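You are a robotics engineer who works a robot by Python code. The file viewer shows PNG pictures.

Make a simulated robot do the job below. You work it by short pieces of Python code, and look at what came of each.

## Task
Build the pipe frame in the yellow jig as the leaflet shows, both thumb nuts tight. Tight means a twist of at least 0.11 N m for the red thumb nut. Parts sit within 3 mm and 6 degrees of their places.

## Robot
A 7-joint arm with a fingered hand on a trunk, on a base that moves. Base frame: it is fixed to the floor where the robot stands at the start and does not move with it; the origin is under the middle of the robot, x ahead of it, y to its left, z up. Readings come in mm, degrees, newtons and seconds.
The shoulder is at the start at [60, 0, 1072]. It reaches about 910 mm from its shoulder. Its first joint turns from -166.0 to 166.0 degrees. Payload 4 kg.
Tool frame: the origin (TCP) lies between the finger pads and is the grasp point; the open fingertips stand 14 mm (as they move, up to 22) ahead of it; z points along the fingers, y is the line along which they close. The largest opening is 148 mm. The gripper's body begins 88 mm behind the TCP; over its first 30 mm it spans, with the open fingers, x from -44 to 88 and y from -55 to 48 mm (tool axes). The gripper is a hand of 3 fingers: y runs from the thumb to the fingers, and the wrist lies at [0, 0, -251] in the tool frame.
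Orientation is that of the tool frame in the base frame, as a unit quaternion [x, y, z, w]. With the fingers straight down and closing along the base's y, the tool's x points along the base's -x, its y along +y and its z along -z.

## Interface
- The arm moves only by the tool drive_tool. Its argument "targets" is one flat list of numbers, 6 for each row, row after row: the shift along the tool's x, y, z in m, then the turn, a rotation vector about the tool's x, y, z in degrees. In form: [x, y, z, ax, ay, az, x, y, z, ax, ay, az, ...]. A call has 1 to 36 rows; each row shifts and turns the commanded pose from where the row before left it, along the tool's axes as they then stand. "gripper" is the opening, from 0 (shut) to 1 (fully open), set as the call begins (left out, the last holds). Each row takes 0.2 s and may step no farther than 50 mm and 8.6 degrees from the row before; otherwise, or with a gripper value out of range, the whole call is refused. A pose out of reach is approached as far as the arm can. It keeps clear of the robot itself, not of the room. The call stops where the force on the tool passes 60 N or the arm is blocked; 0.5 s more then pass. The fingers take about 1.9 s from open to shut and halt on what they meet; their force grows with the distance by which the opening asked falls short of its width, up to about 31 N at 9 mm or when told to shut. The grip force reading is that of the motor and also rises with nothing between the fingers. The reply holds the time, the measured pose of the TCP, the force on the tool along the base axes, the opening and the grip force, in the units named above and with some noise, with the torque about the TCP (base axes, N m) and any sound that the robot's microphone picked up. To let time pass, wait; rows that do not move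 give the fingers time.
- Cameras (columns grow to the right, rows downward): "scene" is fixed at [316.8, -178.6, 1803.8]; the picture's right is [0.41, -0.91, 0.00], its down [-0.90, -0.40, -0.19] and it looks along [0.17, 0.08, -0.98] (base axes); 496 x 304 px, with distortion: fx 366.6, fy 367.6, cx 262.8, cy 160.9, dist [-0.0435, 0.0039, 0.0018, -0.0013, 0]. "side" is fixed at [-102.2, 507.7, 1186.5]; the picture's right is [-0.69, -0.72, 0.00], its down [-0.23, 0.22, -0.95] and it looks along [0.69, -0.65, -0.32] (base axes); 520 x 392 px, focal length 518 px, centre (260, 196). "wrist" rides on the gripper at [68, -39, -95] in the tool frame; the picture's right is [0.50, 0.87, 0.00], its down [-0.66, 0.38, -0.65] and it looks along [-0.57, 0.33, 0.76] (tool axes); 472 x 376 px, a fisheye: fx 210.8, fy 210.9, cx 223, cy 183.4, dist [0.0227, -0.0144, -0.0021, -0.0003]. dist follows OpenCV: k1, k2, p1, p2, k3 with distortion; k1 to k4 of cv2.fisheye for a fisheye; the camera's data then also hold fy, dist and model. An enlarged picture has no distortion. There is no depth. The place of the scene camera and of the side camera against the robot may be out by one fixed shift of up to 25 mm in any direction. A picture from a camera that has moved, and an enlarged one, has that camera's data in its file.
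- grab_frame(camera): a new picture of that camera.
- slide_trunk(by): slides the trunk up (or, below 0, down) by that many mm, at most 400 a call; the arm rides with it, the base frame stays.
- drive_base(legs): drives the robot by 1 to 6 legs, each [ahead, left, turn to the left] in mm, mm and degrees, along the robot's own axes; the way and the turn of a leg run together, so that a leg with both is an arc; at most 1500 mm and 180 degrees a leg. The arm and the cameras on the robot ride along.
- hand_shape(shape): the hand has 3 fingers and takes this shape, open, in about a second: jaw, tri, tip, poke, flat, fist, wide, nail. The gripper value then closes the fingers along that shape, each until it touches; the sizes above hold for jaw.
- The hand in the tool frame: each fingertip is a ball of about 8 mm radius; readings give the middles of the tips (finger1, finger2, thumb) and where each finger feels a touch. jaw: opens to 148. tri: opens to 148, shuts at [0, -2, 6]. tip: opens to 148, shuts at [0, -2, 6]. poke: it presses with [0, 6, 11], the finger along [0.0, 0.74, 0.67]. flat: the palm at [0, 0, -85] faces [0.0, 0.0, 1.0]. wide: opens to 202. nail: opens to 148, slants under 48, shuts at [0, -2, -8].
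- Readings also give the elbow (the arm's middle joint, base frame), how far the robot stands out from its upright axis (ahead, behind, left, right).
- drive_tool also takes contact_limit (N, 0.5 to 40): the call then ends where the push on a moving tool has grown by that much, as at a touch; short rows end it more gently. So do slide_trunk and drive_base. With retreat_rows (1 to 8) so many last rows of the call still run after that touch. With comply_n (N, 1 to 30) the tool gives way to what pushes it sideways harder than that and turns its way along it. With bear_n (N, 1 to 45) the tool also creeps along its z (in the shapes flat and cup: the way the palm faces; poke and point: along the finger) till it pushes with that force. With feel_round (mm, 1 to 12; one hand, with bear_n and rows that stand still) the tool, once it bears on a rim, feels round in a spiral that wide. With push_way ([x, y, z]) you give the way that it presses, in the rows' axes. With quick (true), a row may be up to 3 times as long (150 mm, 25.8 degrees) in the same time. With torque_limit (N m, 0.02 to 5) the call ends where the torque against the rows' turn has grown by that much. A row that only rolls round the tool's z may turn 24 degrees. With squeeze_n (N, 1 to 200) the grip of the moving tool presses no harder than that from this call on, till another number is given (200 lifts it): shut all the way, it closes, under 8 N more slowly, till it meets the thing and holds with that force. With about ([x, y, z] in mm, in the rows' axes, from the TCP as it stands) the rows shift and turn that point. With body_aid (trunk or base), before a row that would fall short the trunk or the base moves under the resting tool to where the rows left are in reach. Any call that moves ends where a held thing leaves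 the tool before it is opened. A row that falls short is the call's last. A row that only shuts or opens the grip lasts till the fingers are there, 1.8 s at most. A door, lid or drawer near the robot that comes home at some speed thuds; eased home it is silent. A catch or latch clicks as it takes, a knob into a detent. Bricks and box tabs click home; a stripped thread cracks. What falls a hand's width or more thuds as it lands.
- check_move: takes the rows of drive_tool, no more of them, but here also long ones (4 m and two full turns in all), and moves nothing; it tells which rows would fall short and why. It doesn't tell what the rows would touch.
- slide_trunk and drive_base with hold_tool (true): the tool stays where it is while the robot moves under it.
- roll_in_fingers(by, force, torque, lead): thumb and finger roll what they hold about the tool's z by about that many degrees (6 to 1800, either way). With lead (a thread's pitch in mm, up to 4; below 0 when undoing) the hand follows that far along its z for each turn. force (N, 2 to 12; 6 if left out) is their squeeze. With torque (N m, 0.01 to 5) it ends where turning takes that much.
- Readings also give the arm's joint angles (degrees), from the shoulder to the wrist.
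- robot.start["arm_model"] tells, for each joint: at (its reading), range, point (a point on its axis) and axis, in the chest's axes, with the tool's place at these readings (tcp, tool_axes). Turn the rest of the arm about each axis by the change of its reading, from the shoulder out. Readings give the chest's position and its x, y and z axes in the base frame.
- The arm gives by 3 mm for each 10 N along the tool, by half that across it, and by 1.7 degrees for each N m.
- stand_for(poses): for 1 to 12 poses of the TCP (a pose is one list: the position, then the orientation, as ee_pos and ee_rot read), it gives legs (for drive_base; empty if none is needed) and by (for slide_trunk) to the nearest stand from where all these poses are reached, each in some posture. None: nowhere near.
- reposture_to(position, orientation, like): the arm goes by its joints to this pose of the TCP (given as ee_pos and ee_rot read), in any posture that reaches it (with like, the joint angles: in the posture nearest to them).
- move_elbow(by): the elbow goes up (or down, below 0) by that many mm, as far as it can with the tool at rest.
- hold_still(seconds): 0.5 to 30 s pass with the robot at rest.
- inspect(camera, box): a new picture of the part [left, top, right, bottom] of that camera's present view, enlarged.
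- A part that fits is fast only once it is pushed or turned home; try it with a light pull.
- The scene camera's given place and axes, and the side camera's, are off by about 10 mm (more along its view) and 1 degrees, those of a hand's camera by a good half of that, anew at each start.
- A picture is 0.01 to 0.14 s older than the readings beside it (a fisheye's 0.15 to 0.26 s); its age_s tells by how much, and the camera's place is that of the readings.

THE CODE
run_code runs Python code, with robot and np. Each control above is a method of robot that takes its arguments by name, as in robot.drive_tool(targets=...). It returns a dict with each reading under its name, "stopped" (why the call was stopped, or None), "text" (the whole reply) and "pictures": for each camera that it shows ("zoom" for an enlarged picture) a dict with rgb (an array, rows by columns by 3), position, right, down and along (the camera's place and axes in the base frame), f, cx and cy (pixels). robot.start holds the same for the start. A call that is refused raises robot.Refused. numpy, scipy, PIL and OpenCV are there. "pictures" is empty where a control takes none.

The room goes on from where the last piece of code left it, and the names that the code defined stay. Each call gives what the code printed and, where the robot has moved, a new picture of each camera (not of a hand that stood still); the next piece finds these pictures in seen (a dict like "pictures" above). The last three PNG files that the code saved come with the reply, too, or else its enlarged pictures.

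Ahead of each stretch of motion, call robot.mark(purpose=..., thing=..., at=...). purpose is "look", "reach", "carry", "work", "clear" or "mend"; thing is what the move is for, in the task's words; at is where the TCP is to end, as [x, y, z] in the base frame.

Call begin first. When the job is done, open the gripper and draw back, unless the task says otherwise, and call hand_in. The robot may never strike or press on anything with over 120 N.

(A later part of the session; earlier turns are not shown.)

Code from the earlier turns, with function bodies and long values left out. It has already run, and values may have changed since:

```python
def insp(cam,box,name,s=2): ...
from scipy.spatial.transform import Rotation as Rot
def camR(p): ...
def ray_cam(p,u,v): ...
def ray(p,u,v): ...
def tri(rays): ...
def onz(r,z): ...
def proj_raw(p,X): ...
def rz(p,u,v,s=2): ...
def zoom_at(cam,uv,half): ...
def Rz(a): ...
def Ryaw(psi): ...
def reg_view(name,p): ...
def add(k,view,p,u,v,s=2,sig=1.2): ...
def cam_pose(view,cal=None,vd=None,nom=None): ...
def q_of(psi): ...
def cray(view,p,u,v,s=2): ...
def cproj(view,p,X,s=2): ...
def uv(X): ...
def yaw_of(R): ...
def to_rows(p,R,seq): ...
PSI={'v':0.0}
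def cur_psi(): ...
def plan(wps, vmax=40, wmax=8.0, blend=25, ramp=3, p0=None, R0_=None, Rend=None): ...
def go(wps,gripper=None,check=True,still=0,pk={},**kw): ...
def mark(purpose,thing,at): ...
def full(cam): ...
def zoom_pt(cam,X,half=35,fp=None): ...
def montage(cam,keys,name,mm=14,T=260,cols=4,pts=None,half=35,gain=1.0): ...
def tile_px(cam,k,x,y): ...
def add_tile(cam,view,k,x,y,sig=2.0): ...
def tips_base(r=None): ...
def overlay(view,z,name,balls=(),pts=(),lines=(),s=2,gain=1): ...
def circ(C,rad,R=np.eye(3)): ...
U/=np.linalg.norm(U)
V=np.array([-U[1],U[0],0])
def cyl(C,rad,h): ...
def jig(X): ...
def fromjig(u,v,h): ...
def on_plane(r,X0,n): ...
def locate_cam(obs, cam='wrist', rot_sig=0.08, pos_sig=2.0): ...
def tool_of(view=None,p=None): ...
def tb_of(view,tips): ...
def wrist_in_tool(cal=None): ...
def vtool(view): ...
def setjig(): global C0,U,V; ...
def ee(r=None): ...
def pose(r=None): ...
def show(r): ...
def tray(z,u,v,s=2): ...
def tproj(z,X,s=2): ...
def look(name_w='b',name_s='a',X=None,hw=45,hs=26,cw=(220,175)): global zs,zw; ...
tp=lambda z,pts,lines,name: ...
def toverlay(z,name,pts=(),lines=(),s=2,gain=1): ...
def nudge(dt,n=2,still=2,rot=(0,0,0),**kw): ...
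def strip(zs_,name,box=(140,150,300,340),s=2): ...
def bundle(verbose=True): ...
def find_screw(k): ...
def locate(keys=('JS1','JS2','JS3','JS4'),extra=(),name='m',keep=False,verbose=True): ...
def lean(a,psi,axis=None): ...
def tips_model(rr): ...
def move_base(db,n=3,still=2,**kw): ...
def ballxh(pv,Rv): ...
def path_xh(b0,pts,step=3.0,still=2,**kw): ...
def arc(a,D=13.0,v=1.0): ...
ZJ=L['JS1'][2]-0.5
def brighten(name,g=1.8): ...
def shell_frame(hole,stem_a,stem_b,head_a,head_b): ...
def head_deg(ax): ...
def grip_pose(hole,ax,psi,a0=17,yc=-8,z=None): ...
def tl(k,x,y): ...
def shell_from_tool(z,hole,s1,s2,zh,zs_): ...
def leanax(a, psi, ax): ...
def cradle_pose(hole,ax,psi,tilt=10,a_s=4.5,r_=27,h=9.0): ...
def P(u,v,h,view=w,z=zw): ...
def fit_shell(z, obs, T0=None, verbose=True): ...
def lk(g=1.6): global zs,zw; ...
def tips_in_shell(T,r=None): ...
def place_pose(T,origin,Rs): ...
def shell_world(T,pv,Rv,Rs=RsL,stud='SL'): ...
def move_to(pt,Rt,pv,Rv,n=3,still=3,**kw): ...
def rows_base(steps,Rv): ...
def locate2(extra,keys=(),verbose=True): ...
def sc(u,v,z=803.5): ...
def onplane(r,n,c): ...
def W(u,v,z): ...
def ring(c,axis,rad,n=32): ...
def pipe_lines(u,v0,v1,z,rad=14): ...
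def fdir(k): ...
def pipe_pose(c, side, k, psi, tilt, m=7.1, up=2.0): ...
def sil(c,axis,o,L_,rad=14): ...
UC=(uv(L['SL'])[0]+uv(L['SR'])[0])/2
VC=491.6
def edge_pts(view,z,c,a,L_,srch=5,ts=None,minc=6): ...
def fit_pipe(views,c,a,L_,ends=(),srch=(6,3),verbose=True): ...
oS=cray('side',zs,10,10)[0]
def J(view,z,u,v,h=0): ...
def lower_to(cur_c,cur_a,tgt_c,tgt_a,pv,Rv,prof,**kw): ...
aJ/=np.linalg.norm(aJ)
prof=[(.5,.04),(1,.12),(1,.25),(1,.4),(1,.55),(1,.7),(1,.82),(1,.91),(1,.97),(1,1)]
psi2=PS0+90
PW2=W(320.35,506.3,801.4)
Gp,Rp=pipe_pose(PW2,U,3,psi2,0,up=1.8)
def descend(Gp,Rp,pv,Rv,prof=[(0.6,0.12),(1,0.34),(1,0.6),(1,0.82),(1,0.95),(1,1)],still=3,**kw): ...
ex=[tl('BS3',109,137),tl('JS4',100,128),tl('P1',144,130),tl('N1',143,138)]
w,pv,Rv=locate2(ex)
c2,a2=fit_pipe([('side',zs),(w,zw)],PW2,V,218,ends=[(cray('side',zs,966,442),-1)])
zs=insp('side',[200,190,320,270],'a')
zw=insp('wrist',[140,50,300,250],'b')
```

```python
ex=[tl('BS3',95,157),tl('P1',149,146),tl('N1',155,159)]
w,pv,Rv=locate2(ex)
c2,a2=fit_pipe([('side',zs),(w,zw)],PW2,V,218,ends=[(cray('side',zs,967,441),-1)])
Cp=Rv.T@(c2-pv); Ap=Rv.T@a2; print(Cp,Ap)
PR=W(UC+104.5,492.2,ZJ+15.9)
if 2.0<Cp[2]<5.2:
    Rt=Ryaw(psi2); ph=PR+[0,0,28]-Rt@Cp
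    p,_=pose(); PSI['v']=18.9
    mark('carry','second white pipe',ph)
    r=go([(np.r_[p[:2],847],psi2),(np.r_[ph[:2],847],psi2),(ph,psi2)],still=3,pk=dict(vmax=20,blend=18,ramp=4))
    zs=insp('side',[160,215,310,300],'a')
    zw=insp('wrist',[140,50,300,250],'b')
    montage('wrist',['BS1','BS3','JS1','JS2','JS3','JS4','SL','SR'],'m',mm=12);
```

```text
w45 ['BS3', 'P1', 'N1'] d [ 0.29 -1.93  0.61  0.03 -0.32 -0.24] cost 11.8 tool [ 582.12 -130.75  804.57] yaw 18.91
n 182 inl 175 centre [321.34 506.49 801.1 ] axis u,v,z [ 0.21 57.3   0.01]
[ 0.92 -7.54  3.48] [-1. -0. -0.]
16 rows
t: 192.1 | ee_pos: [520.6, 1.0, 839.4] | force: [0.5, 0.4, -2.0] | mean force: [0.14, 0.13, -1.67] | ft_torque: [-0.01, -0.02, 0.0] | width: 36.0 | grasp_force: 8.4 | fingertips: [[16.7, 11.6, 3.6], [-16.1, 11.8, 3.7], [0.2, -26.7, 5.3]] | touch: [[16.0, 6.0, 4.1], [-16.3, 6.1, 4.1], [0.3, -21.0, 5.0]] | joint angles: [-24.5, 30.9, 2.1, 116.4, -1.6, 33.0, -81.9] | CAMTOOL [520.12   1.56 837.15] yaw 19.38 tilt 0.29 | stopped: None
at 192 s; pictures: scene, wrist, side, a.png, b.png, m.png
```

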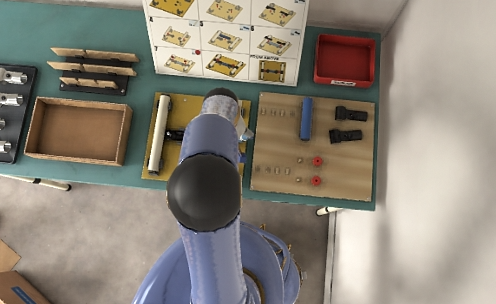

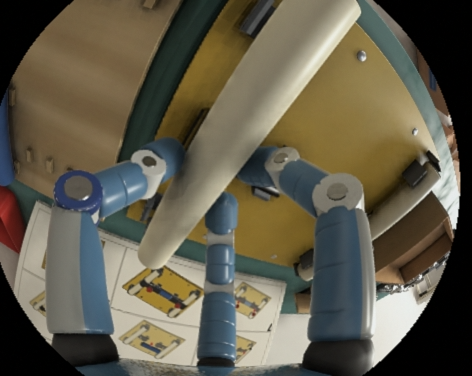

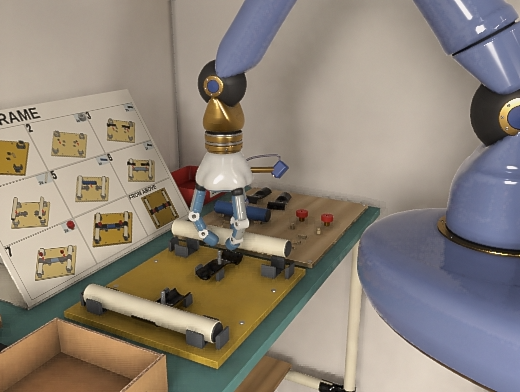

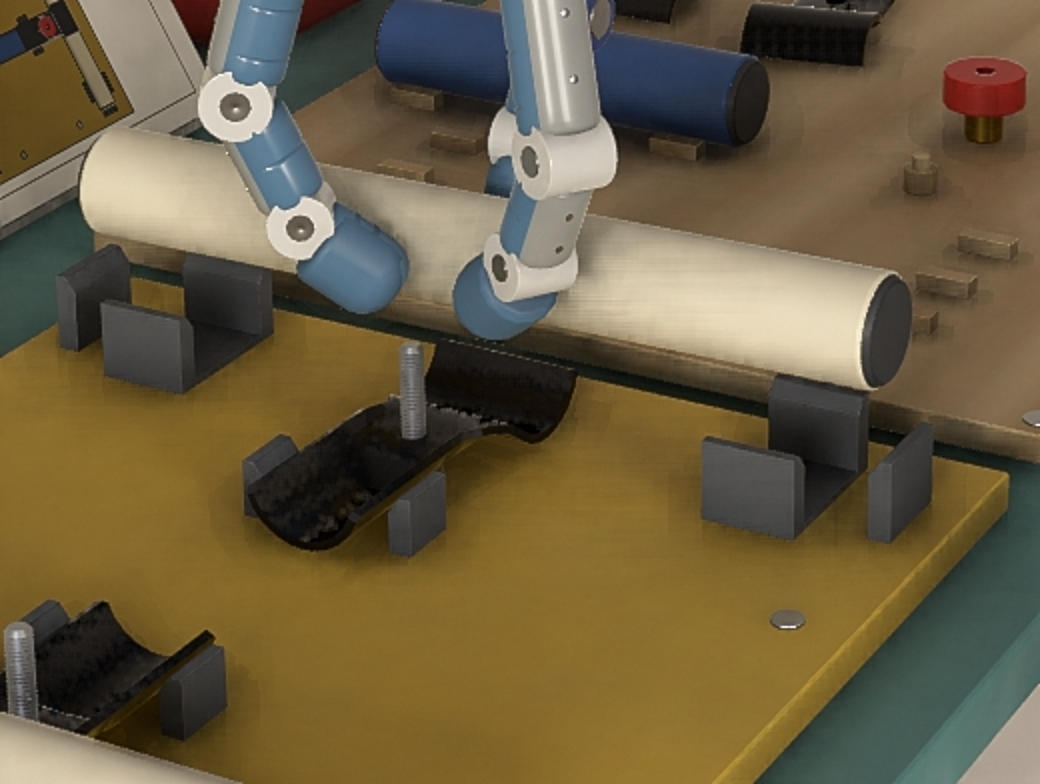

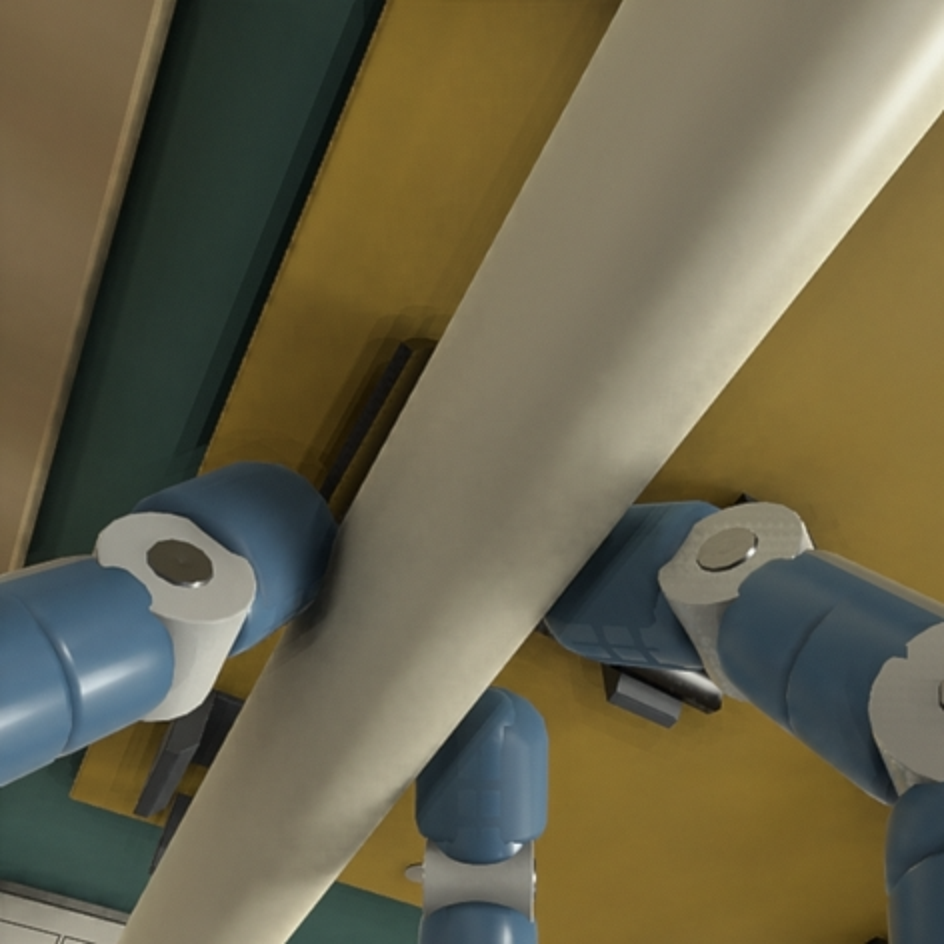

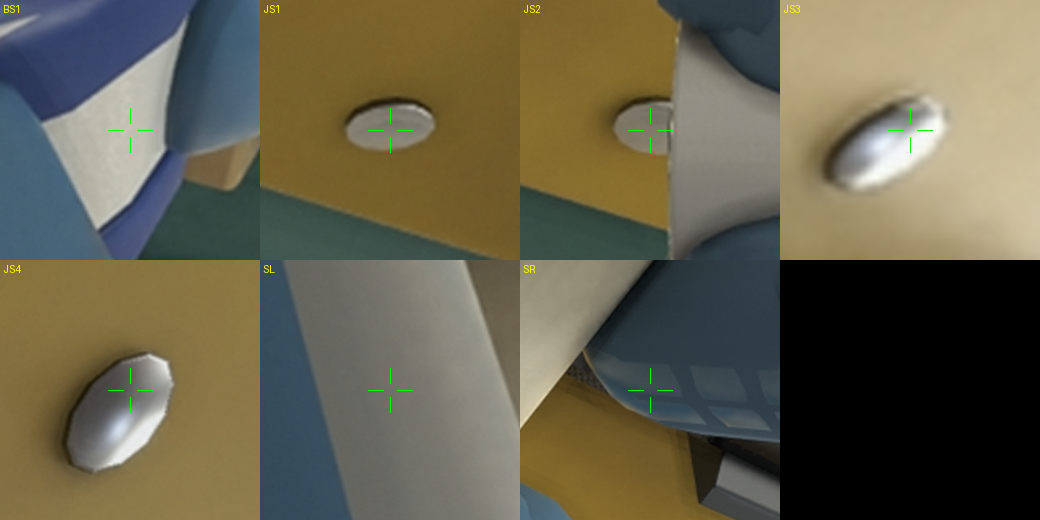

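```python
ex=[tl('JS1',130,127),tl('JS2',140,128),tl('JS3',108,145),tl('JS4',119,153)]
w,pv,Rv=locate2(ex)
c,a=fit_pipe([('side',zs),(w,zw)],pv+Rv@Cp,Rv@Ap,218,ends=[(cray('side',zs,890,331),-1)])
for n_,(u_,v_) in dict(cr_in_a=(703,517),cr_in_b=(795,537),cr_out_b=(866,468),st_a=(869,538),st_b=(888,542),st_c=(931,499),fst_a=(61,346),fst_b=(77,350),fcr_a=(106,373),fcr_b=(183,391),fcr_c=(273,333)).items(): print(n_,J('side',zs,u_,v_))
print(UC,VC,uv(PR))
overlay('side',zs,'a',lines=sil(c,a,oS,218)+[ring(c-a*109,a,12.5),ring(c+a*107,a,14)])
```

```text
w46 ['JS1', 'JS2', 'JS3', 'JS4'] d [-0.38 -1.58  1.2  -0.01 -0.02  0.06] cost 2.1 tool [519.7   -0.01 838.34] yaw 19.44
n 185 inl 171 centre [177.39 490.53 834.88] axis u,v,z [-0.3  57.3  -0.46]
cr_in_a [ 84.6 -73. ]
cr_in_b [ 85.4 -96.3]
cr_out_b [124.8 -96.4]
st_a [  92.7 -111.7]
st_b [  92.9 -116.4]
st_c [ 117.  -116.7]
fst_a [ 93.9 117.4]
fst_b [ 93.7 112.3]
fcr_a [85.8 97.4]
fcr_b [85.9 73.9]
fcr_c [125.4  73.1]
71.7499653608006 491.6 [176.25 492.2  805.7 ]
at 192 s; pictures: a.png
```

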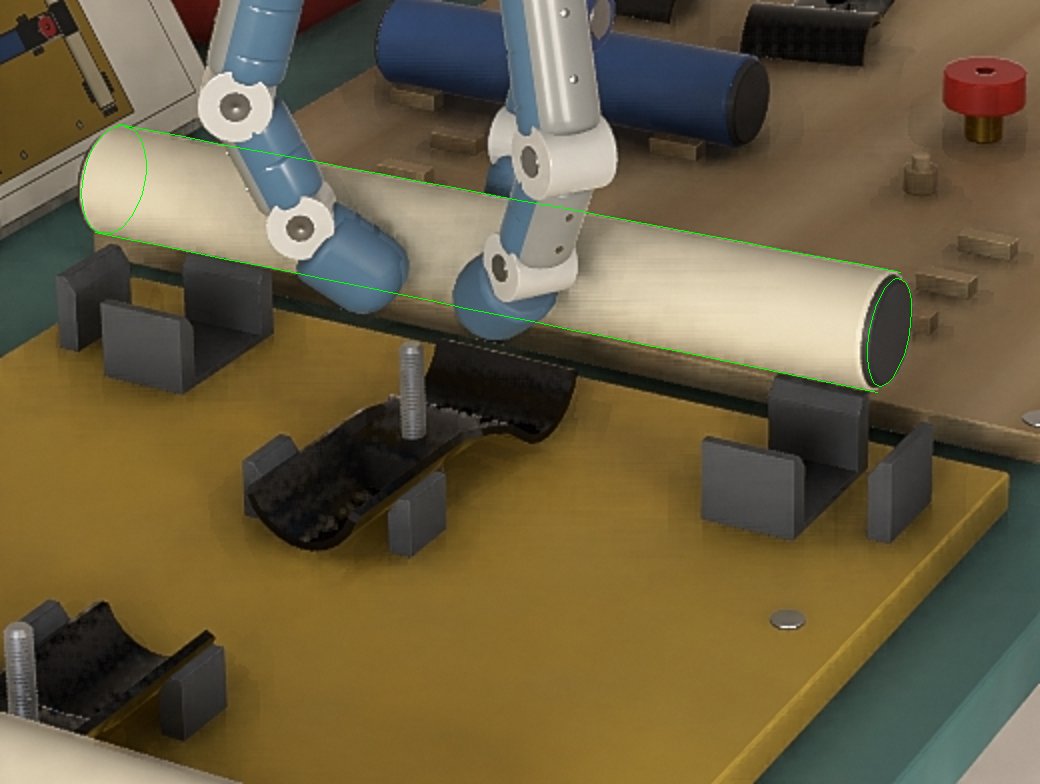

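```python
PR=W(177.0,491.9,805.7)
mark('carry','second white pipe',pv+PR-c)
r=lower_to(c,a,PR+[0,0,1.0],aJ,pv,Rv,prof,contact_limit=4)
zs=insp('side',[160,215,310,300],'a')
w,pv2,Rv2=locate()
zw=insp('wrist',[140,50,300,250],'b')
c2,a2=fit_pipe([('side',zs),(w,zw)],pv2+Rv2@Rv.T@(c-pv),Rv2@Rv.T@a,218)
```

```text
t: 194.8 | ee_pos: [521.5, 2.5, 815.1] | force: [-0.1, -0.3, -1.5] | ft_torque: [0.04, -0.04, 0.0] | width: 36.2 | grasp_force: 7.7 | fingertips: [[16.7, 11.6, 3.6], [-16.7, 12.1, 3.1], [0.2, -26.7, 5.3]] | touch: [[16.2, 5.5, 3.7], [-16.7, 5.5, 3.7], [0.4, -22.0, 5.1]] | joint angles: [-24.6, 34.4, 2.0, 116.5, -1.9, 28.9, -81.1] | stopped in row 11: the force on the tool changed by as much as was asked; the commanded pose now lies on the row's line, as far along as the tool got | CAMTOOL [522.96   0.62 812.55] yaw 18.94 tilt 0.33 | stopped: stopped in row 11: the force on the tool changed by as much as was asked; the commanded pose now lies on the row's line, as far along as the tool got
w47 ['JS1', 'JS4'] d [-1.44  0.42  0.88  0.01 -0.09 -0.01] cost 1.3 tool [521.41   1.17 813.45] yaw 19.00
n 177 inl 162 centre [176.94 492.49 809.99] axis u,v,z [ 0.2  57.3   0.16]
at 195 s; pictures: scene, wrist, side, a.png, b.png
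```

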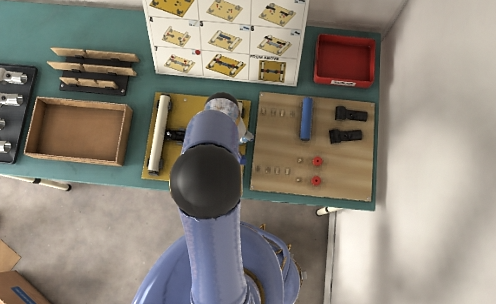

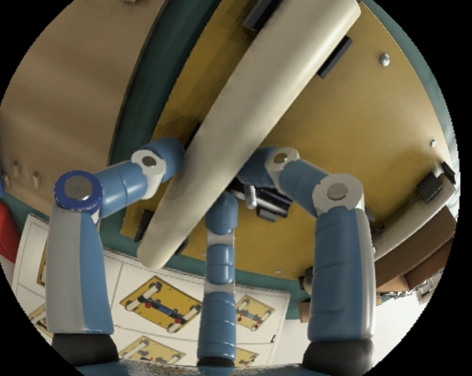

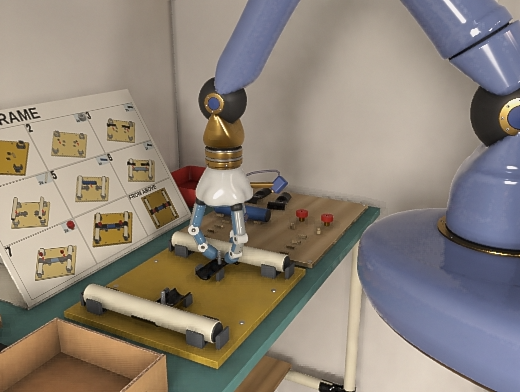

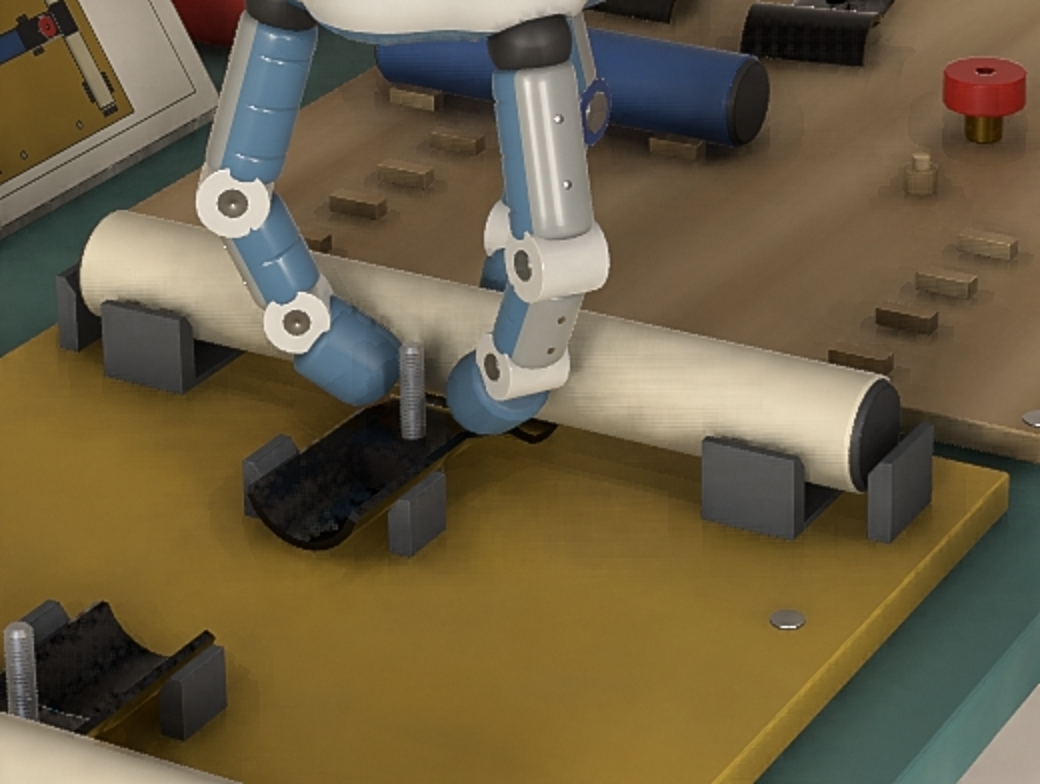

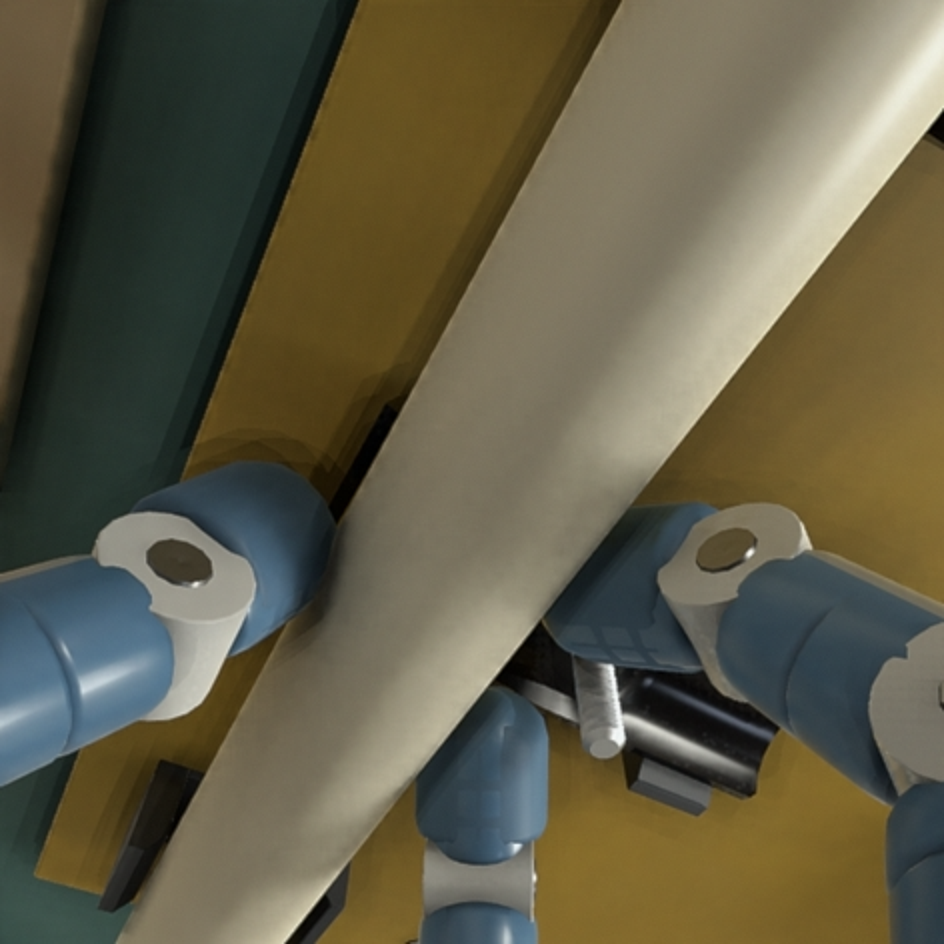

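```python
r=show(robot.drive_tool(targets=rows_base([[0,0,-1.0],[0,0,-0.8],[0,0,-0.5]],Rv2)))
mark('clear','second white pipe',pv2+[0,0,40])
r=show(robot.drive_tool(targets=[0.0]*6,gripper=52/148))
PB=W(377.5,576.5,801.4)
Gp,Rp=pipe_pose(PB,U,3,psi2,0,up=1.8)
p,_=pose(); PSI['v']=19
mark('reach','blue pipe',Gp+[0,0,26])
r=go([(p+[0,0,40],psi2),(Gp+[0,0,44],psi2),(Gp+[0,0,26],psi2)],still=3,pk=dict(vmax=40,blend=18,ramp=3,Rend=Rp))
zs=insp('side',[160,185,310,300],'a')
zw=insp('wrist',[140,50,300,250],'b')
montage('wrist',['BS1','BS2','BS3','JS2','JS4','SR','P1','N1','H1','H2'],'m',mm=12,gain=1.4);
```

```text
t: 195.7 | ee_pos: [523.0, 3.4, 814.8] | force: [0.1, 0.5, 6.3] | ft_torque: [0.1, 0.08, -0.01] | width: 36.6 | grasp_force: 8.4 | fingertips: [[16.7, 11.6, 3.6], [-15.3, 11.8, 3.3], [0.2, -26.7, 5.3]] | touch: [[15.2, 7.4, 7.9], [-15.2, 10.2, 8.1], [0.6, -21.9, 5.1]] | joint angles: [-24.5, 34.5, 2.1, 116.4, -1.9, 28.8, -81.2] | CAMTOOL [523.05   2.02 811.81] yaw 18.96 tilt 0.38 | stopped: None
t: 197.3 | ee_pos: [523.1, 3.4, 814.9] | force: [0.3, -0.1, -1.1] | mean force: [-0.13, -0.13, 0.39] | ft_torque: [0.05, 0.01, 0.01] | width: 51.7 | grasp_force: 0.1 | fingertips: [[30.7, 17.3, 6.1], [-29.8, 16.5, 6.6], [0.6, -34.3, 5.9]] | joint angles: [-24.6, 34.5, 2.0, 116.4, -2.0, 28.9, -81.0] | CAMTOOL [523.17   2.54 812.4 ] yaw 18.88 tilt 0.29 | stopped: None
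12 rows
t: 199.8 | ee_pos: [666.4, -161.0, 832.2] | force: [-0.7, -0.5, 0.5] | mean force: [0.05, -0.01, -0.13] | ft_torque: [0.0, 0.02, 0.04] | width: 51.6 | grasp_force: 0.0 | fingertips: [[30.7, 17.3, 6.1], [-29.8, 16.5, 6.6], [0.6, -34.3, 5.9]] | joint angles: [0.4, 44.0, 3.2, 92.1, -2.9, 43.8, -105.0] | CAMTOOL [ 664.12 -162.68  829.87] yaw 18.94 tilt 0.27 | stopped: None
at 200 s; pictures: scene, wrist, side, a.png, b.png, m.png
```

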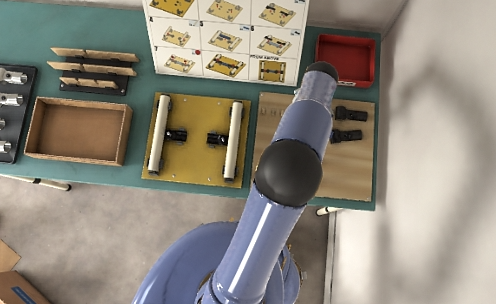

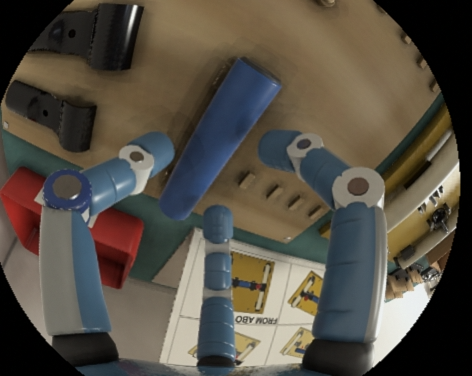

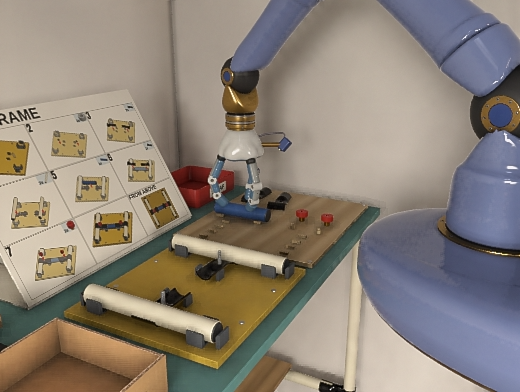

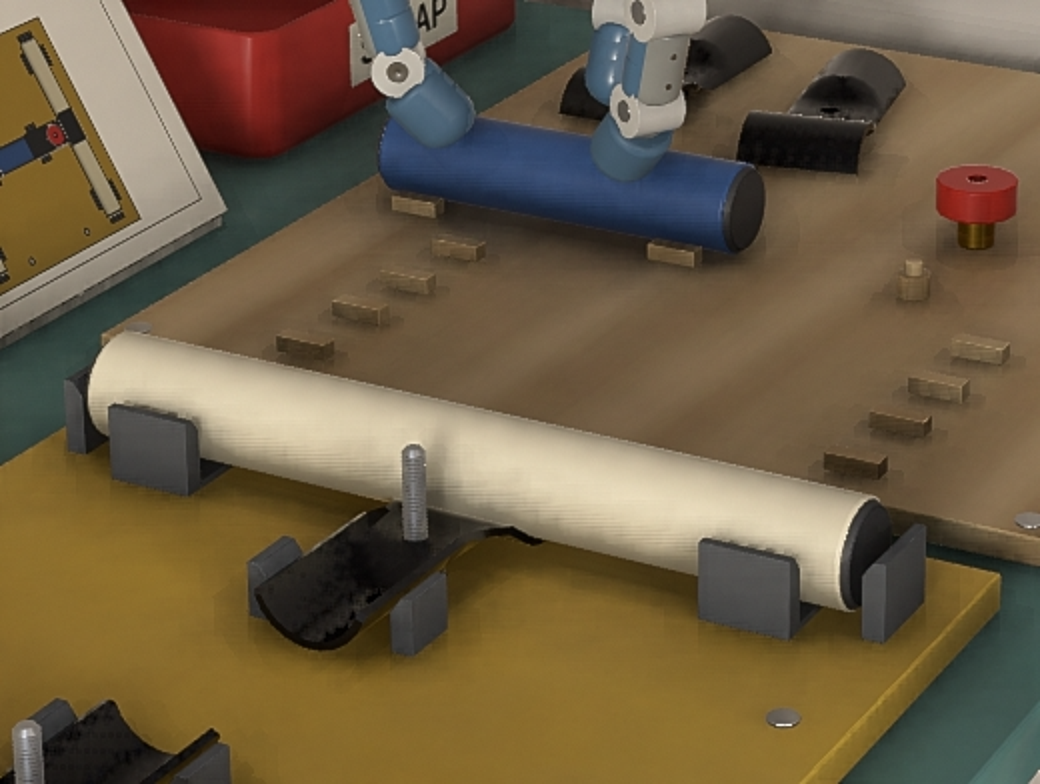

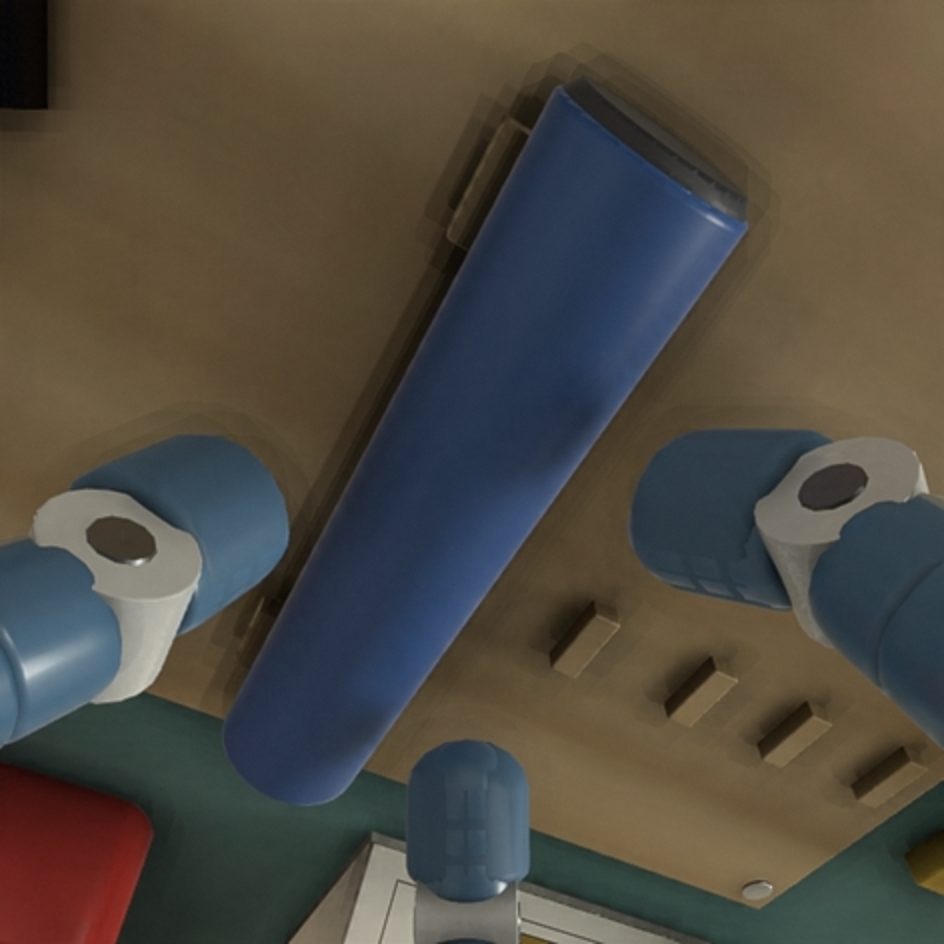

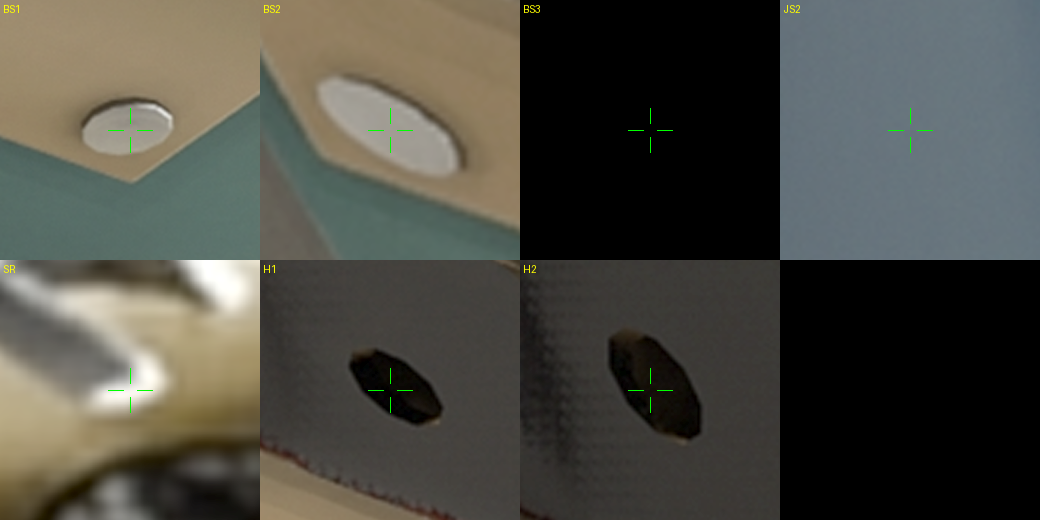

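```python
ex=[tl('BS1',127,129),tl('BS2',129,127),tl('H1',135,127),tl('H2',135,126)]
w,pv,Rv=locate2(ex); print(uv(pv),uv(Gp))
c,a=fit_pipe([('side',zs),(w,zw)],PB,V,124,ends=[(cray('side',zs,747,208),-1)])
print('right white'); fit_pipe([('side',zs),('scene',insp('scene',[200,85,280,195],'m'))],PR,aJ,218)
overlay(w,zw,'b',lines=sil(c,a,cam_pose(w)[0],124)+[ring(c-a*62,a,12.5),ring(c-a*60,a,14),ring(c+a*60,a,14)])
overlay('side',zs,'a',lines=sil(c,a,oS,124)+[ring(c-a*62,a,12.5),ring(c+a*60,a,14)])
wU=w; zU=insp('wrist',[5,0,155,160],'c'); brighten('c',2.0)
```

```text
w48 ['BS1', 'BS2', 'H1', 'H2'] d [ 0.36 -0.32  0.27 -0.02 -0.11  0.06] cost 1.7 tool [ 664.29 -162.87  830.11] yaw 19.06
[371.01 574.6  830.11] [370.4 576.5 805.6]
n 215 inl 160 centre [377.01 576.65 801.47] axis u,v,z [ 0.03 57.3   0.03]
right white
n 224 inl 201 centre [176.97 491.9  805.35] axis u,v,z [ 0.55 57.3   0.06]
at 200 s; pictures: b.png, a.png, c.png
```

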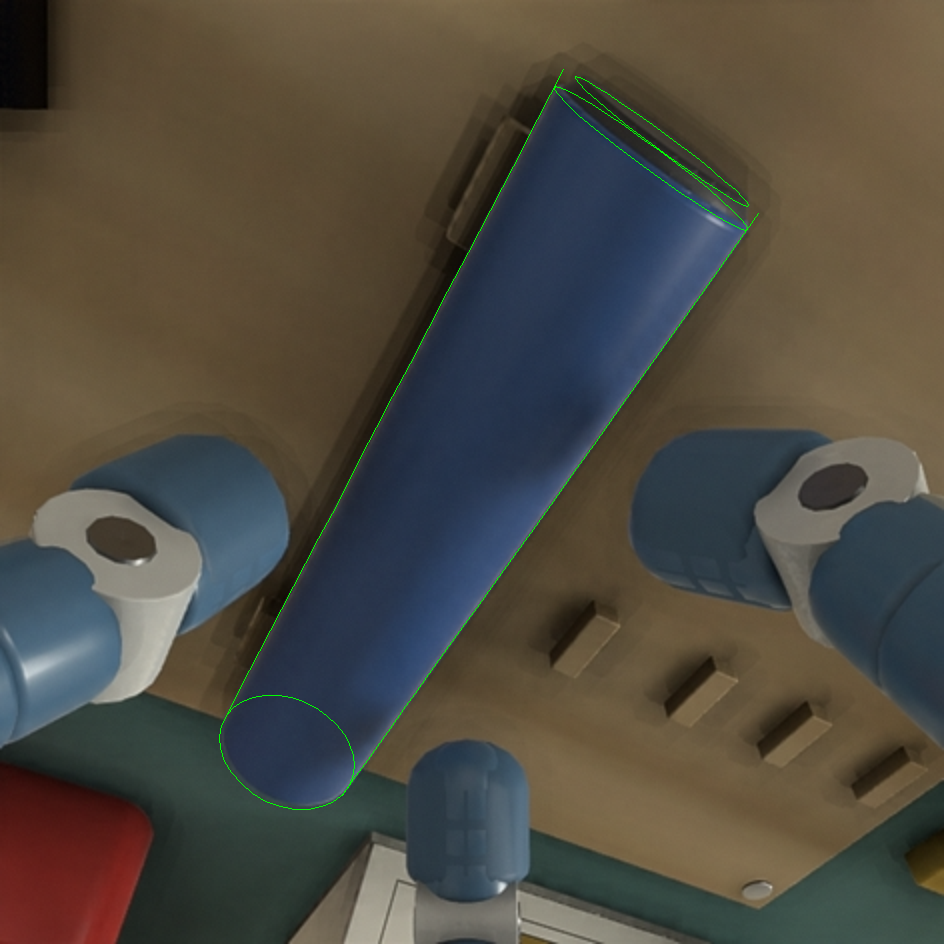

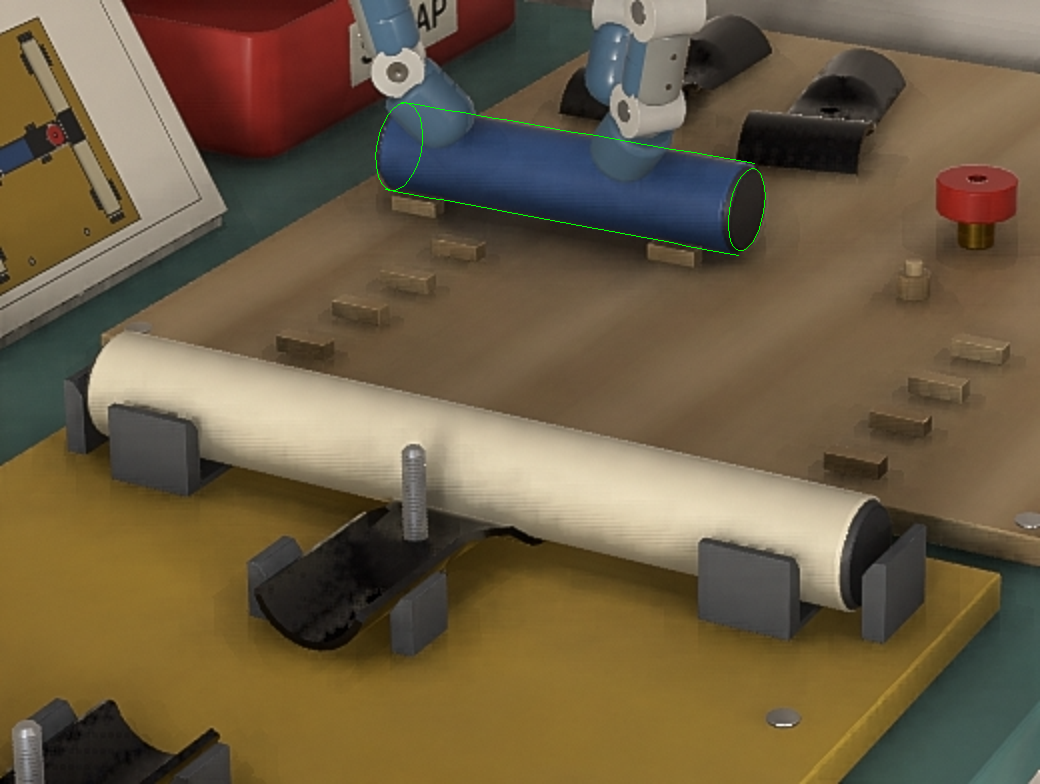

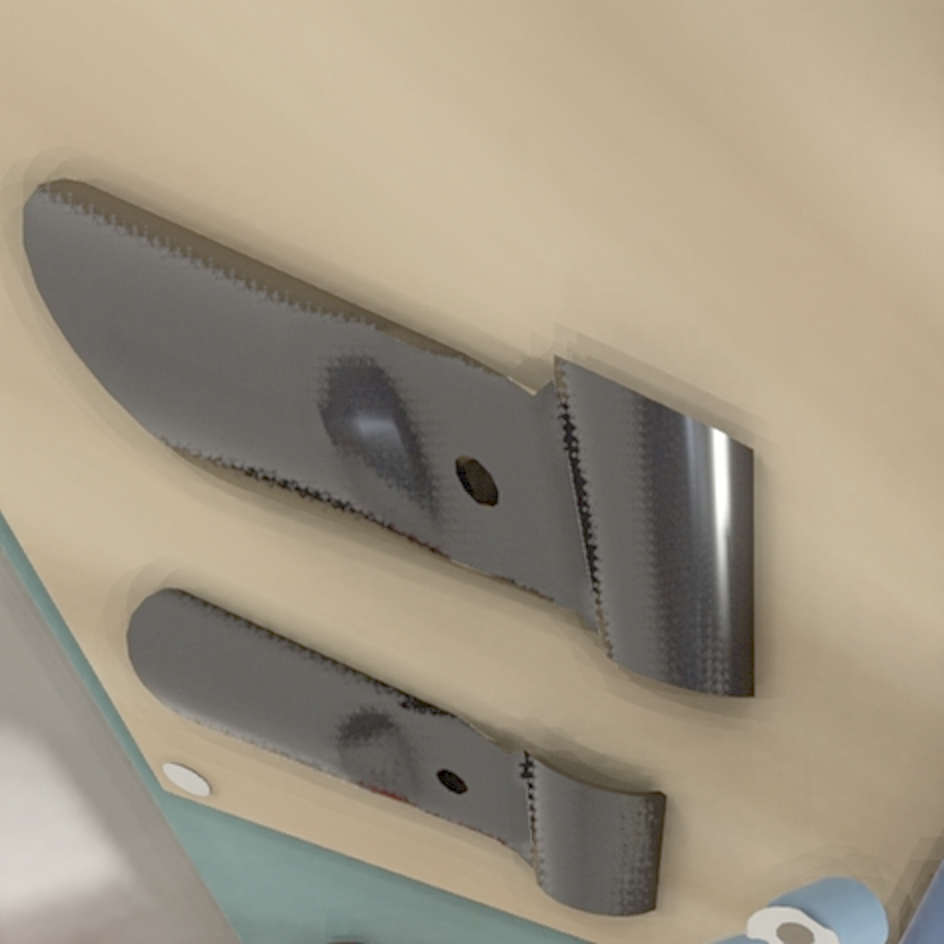

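```python
PB=W(377.05,576.0,801.45)
Gp,Rp=pipe_pose(PB,U,3,psi2,0,up=2.3)
mark('reach','blue pipe',Gp)
r=descend(Gp,Rp,pv,Rv)
zs=insp('side',[195,180,295,250],'a')
zw=insp('wrist',[140,30,320,250],'b')
montage('wrist',['BS1','BS2','H1','H2'],'m',mm=12,gain=1.4);
```

```text
t: 201.7 | ee_pos: [666.0, -161.0, 806.9] | force: [0.3, 0.3, -0.2] | mean force: [0.14, 0.04, -0.1] | ft_torque: [0.02, 0.02, -0.04] | width: 51.6 | grasp_force: 0.1 | fingertips: [[30.7, 17.3, 6.1], [-29.8, 16.5, 6.6], [0.6, -34.3, 5.9]] | joint angles: [-1.2, 47.1, 1.5, 91.3, -1.6, 41.9, -105.7] | CAMTOOL [ 667.04 -160.15  804.62] yaw 18.96 tilt 0.36 | stopped: None
at 202 s; pictures: scene, wrist, side, a.png, b.png, m.png
```

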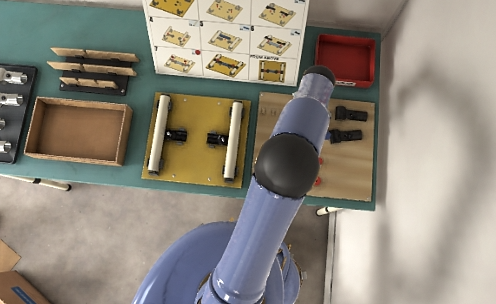

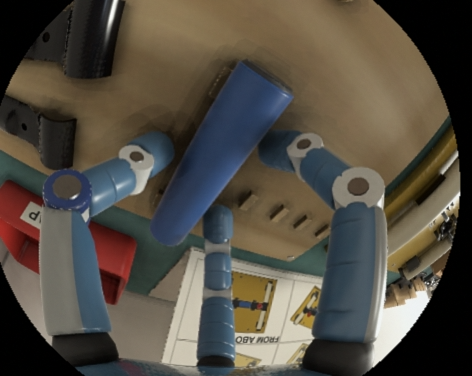

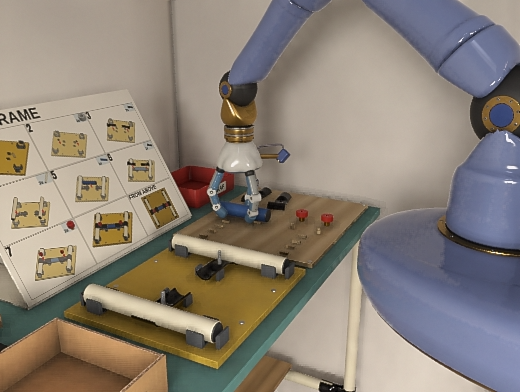

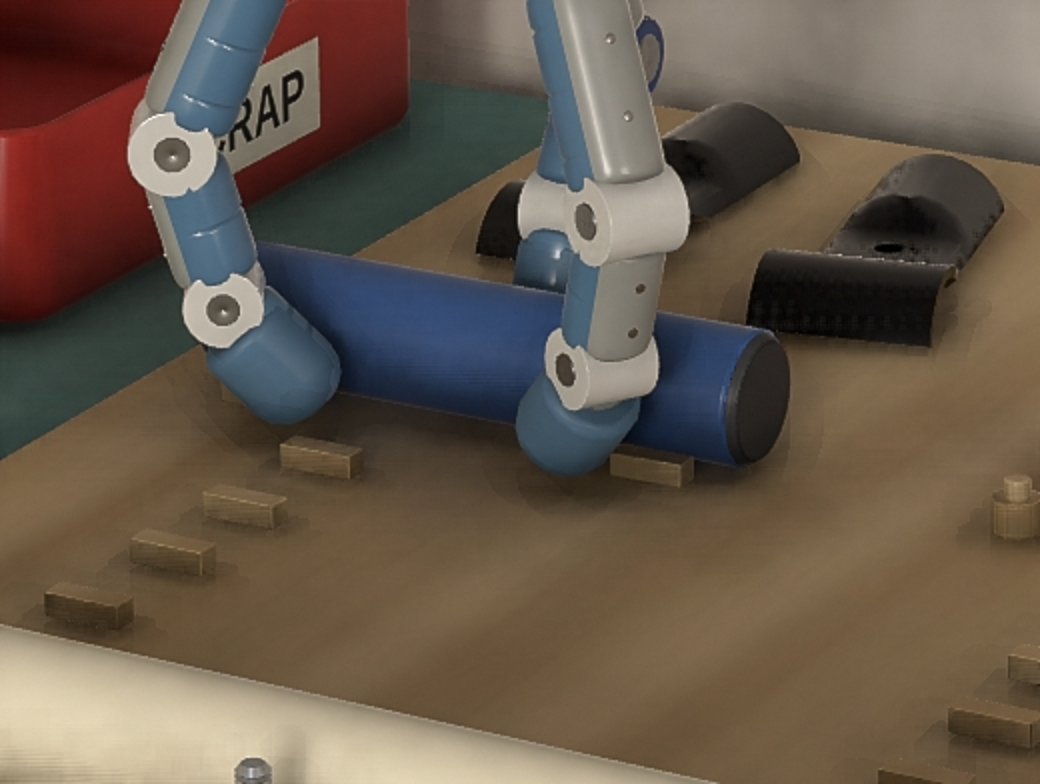

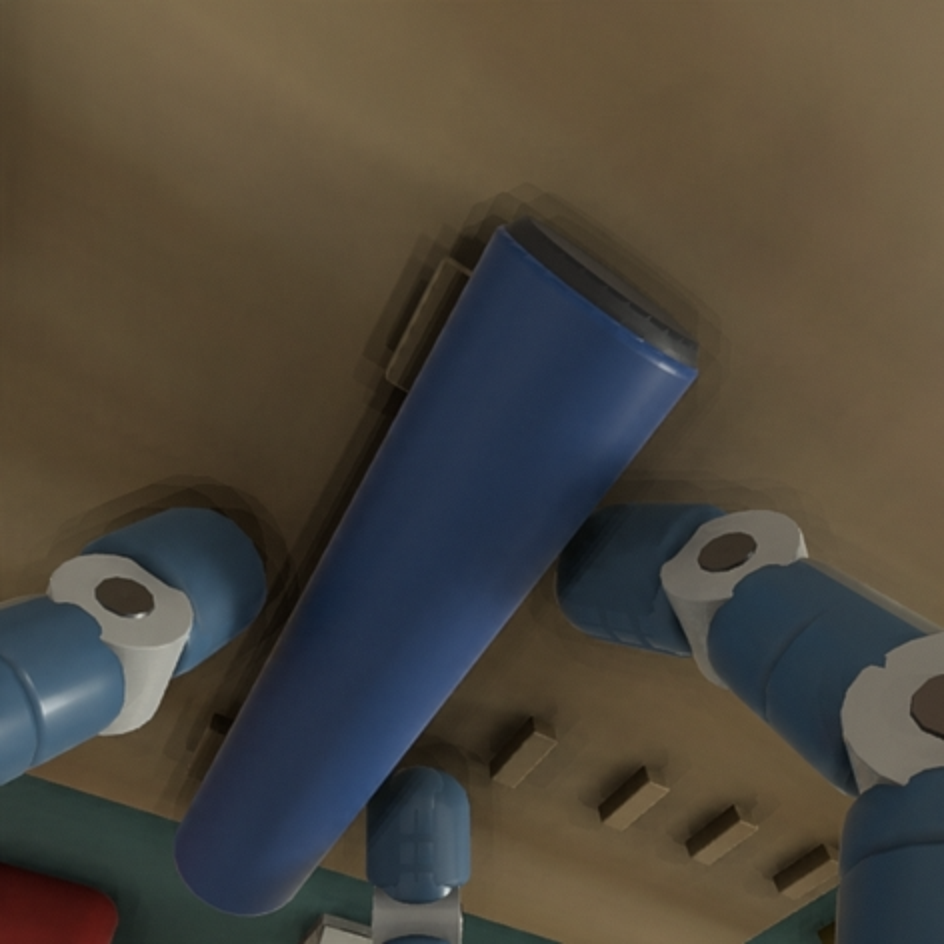

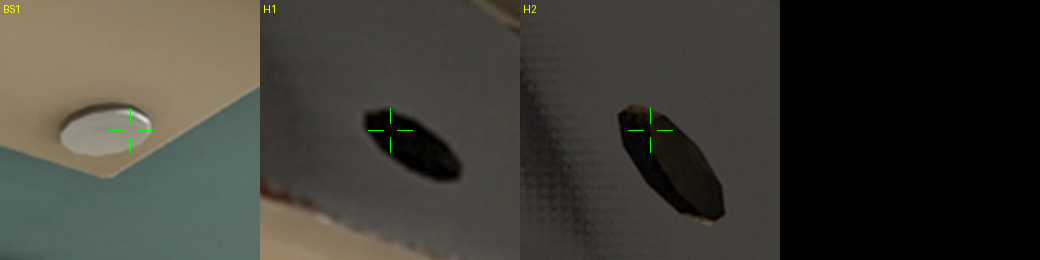

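```python
ex=[tl('BS1',106,132),tl('H1',152,146),tl('H2',151,164)]
w,pv,Rv=locate2(ex); print(uv(pv),uv(Gp))
Cp=Rv.T@(PB-pv); print(Cp)
if 2.0<Cp[2]<4.8 and -9.3<Cp[1]<-5:
    r=show(robot.drive_tool(targets=[0.0]*6*3,gripper=28/148,squeeze_n=8))
    zs=insp('side',[195,180,295,250],'a')
    zw=insp('wrist',[140,30,320,250],'b')
    c,a=fit_pipe([('side',zs),(w,zw)],PB,V,122.3)
    Cp=Rv.T@(c-pv); Ap=Rv.T@a; print(Cp,Ap)
    overlay(w,zw,'b',lines=sil(c,a,cam_pose(w)[0],122.3)+[ring(c-a*59.3,a,14),ring(c+a*59.3,a,14)])
    PC=W(UC,491.8,805.7)
    p,Rn=pose(); Rt=Ryaw(psi2+90)
    seq=[(p+[0,0,45],Rn),((p+PC)/2+[0,0,45],Ryaw(64)),(PC+[0,0,45],Rt),(PC-Rt@Cp,Rt),(PC-Rt@Cp,Rz(5)@Rt)]
    print(robot.check_move(targets=[float(x) for x in to_rows(p,Rn,seq)])['text'])
```

```text
w49 ['BS1', 'H1', 'H2'] d [-2.03 -0.66  0.95  0.   -0.02  0.12] cost 3.2 tool [ 664.98 -160.77  805.58] yaw 19.06
[369.25 575.94 805.58] [369.95 576.   805.15]
[-0.09 -7.81  4.11]
t: 202.9 | ee_pos: [666.0, -161.0, 806.7] | force: [0.0, -0.4, 0.0] | mean force: [-0.03, -0.05, -0.07] | ft_torque: [0.02, -0.01, -0.02] | width: 38.5 | grasp_force: 7.7 | fingertips: [[17.5, 13.2, 4.7], [-16.6, 12.7, 3.0], [0.3, -26.0, 5.4]] | touch: [[18.4, 6.4, 3.3], [-17.6, 6.8, 2.9], [-0.3, -20.4, 5.5]] | joint angles: [-1.2, 47.2, 1.5, 91.3, -1.6, 41.9, -105.7] | CAMTOOL [ 667.13 -160.13  804.33] yaw 18.96 tilt 0.37 | stopped: None
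n 196 inl 152 centre [376.54 575.98 802.73] axis u,v,z [-0.14 57.3   0.57]
[-0.06 -7.3   2.83] [-1.    0.   -0.02]
every row is in reach
fingertips at the last pose, as now bent (base frame): [[475.0, 67.0, 805.0], [460.0, 99.0, 806.0], [503.0, 100.0, 804.0]]
at 203 s; pictures: scene, wrist, side, a.png, b.png
```

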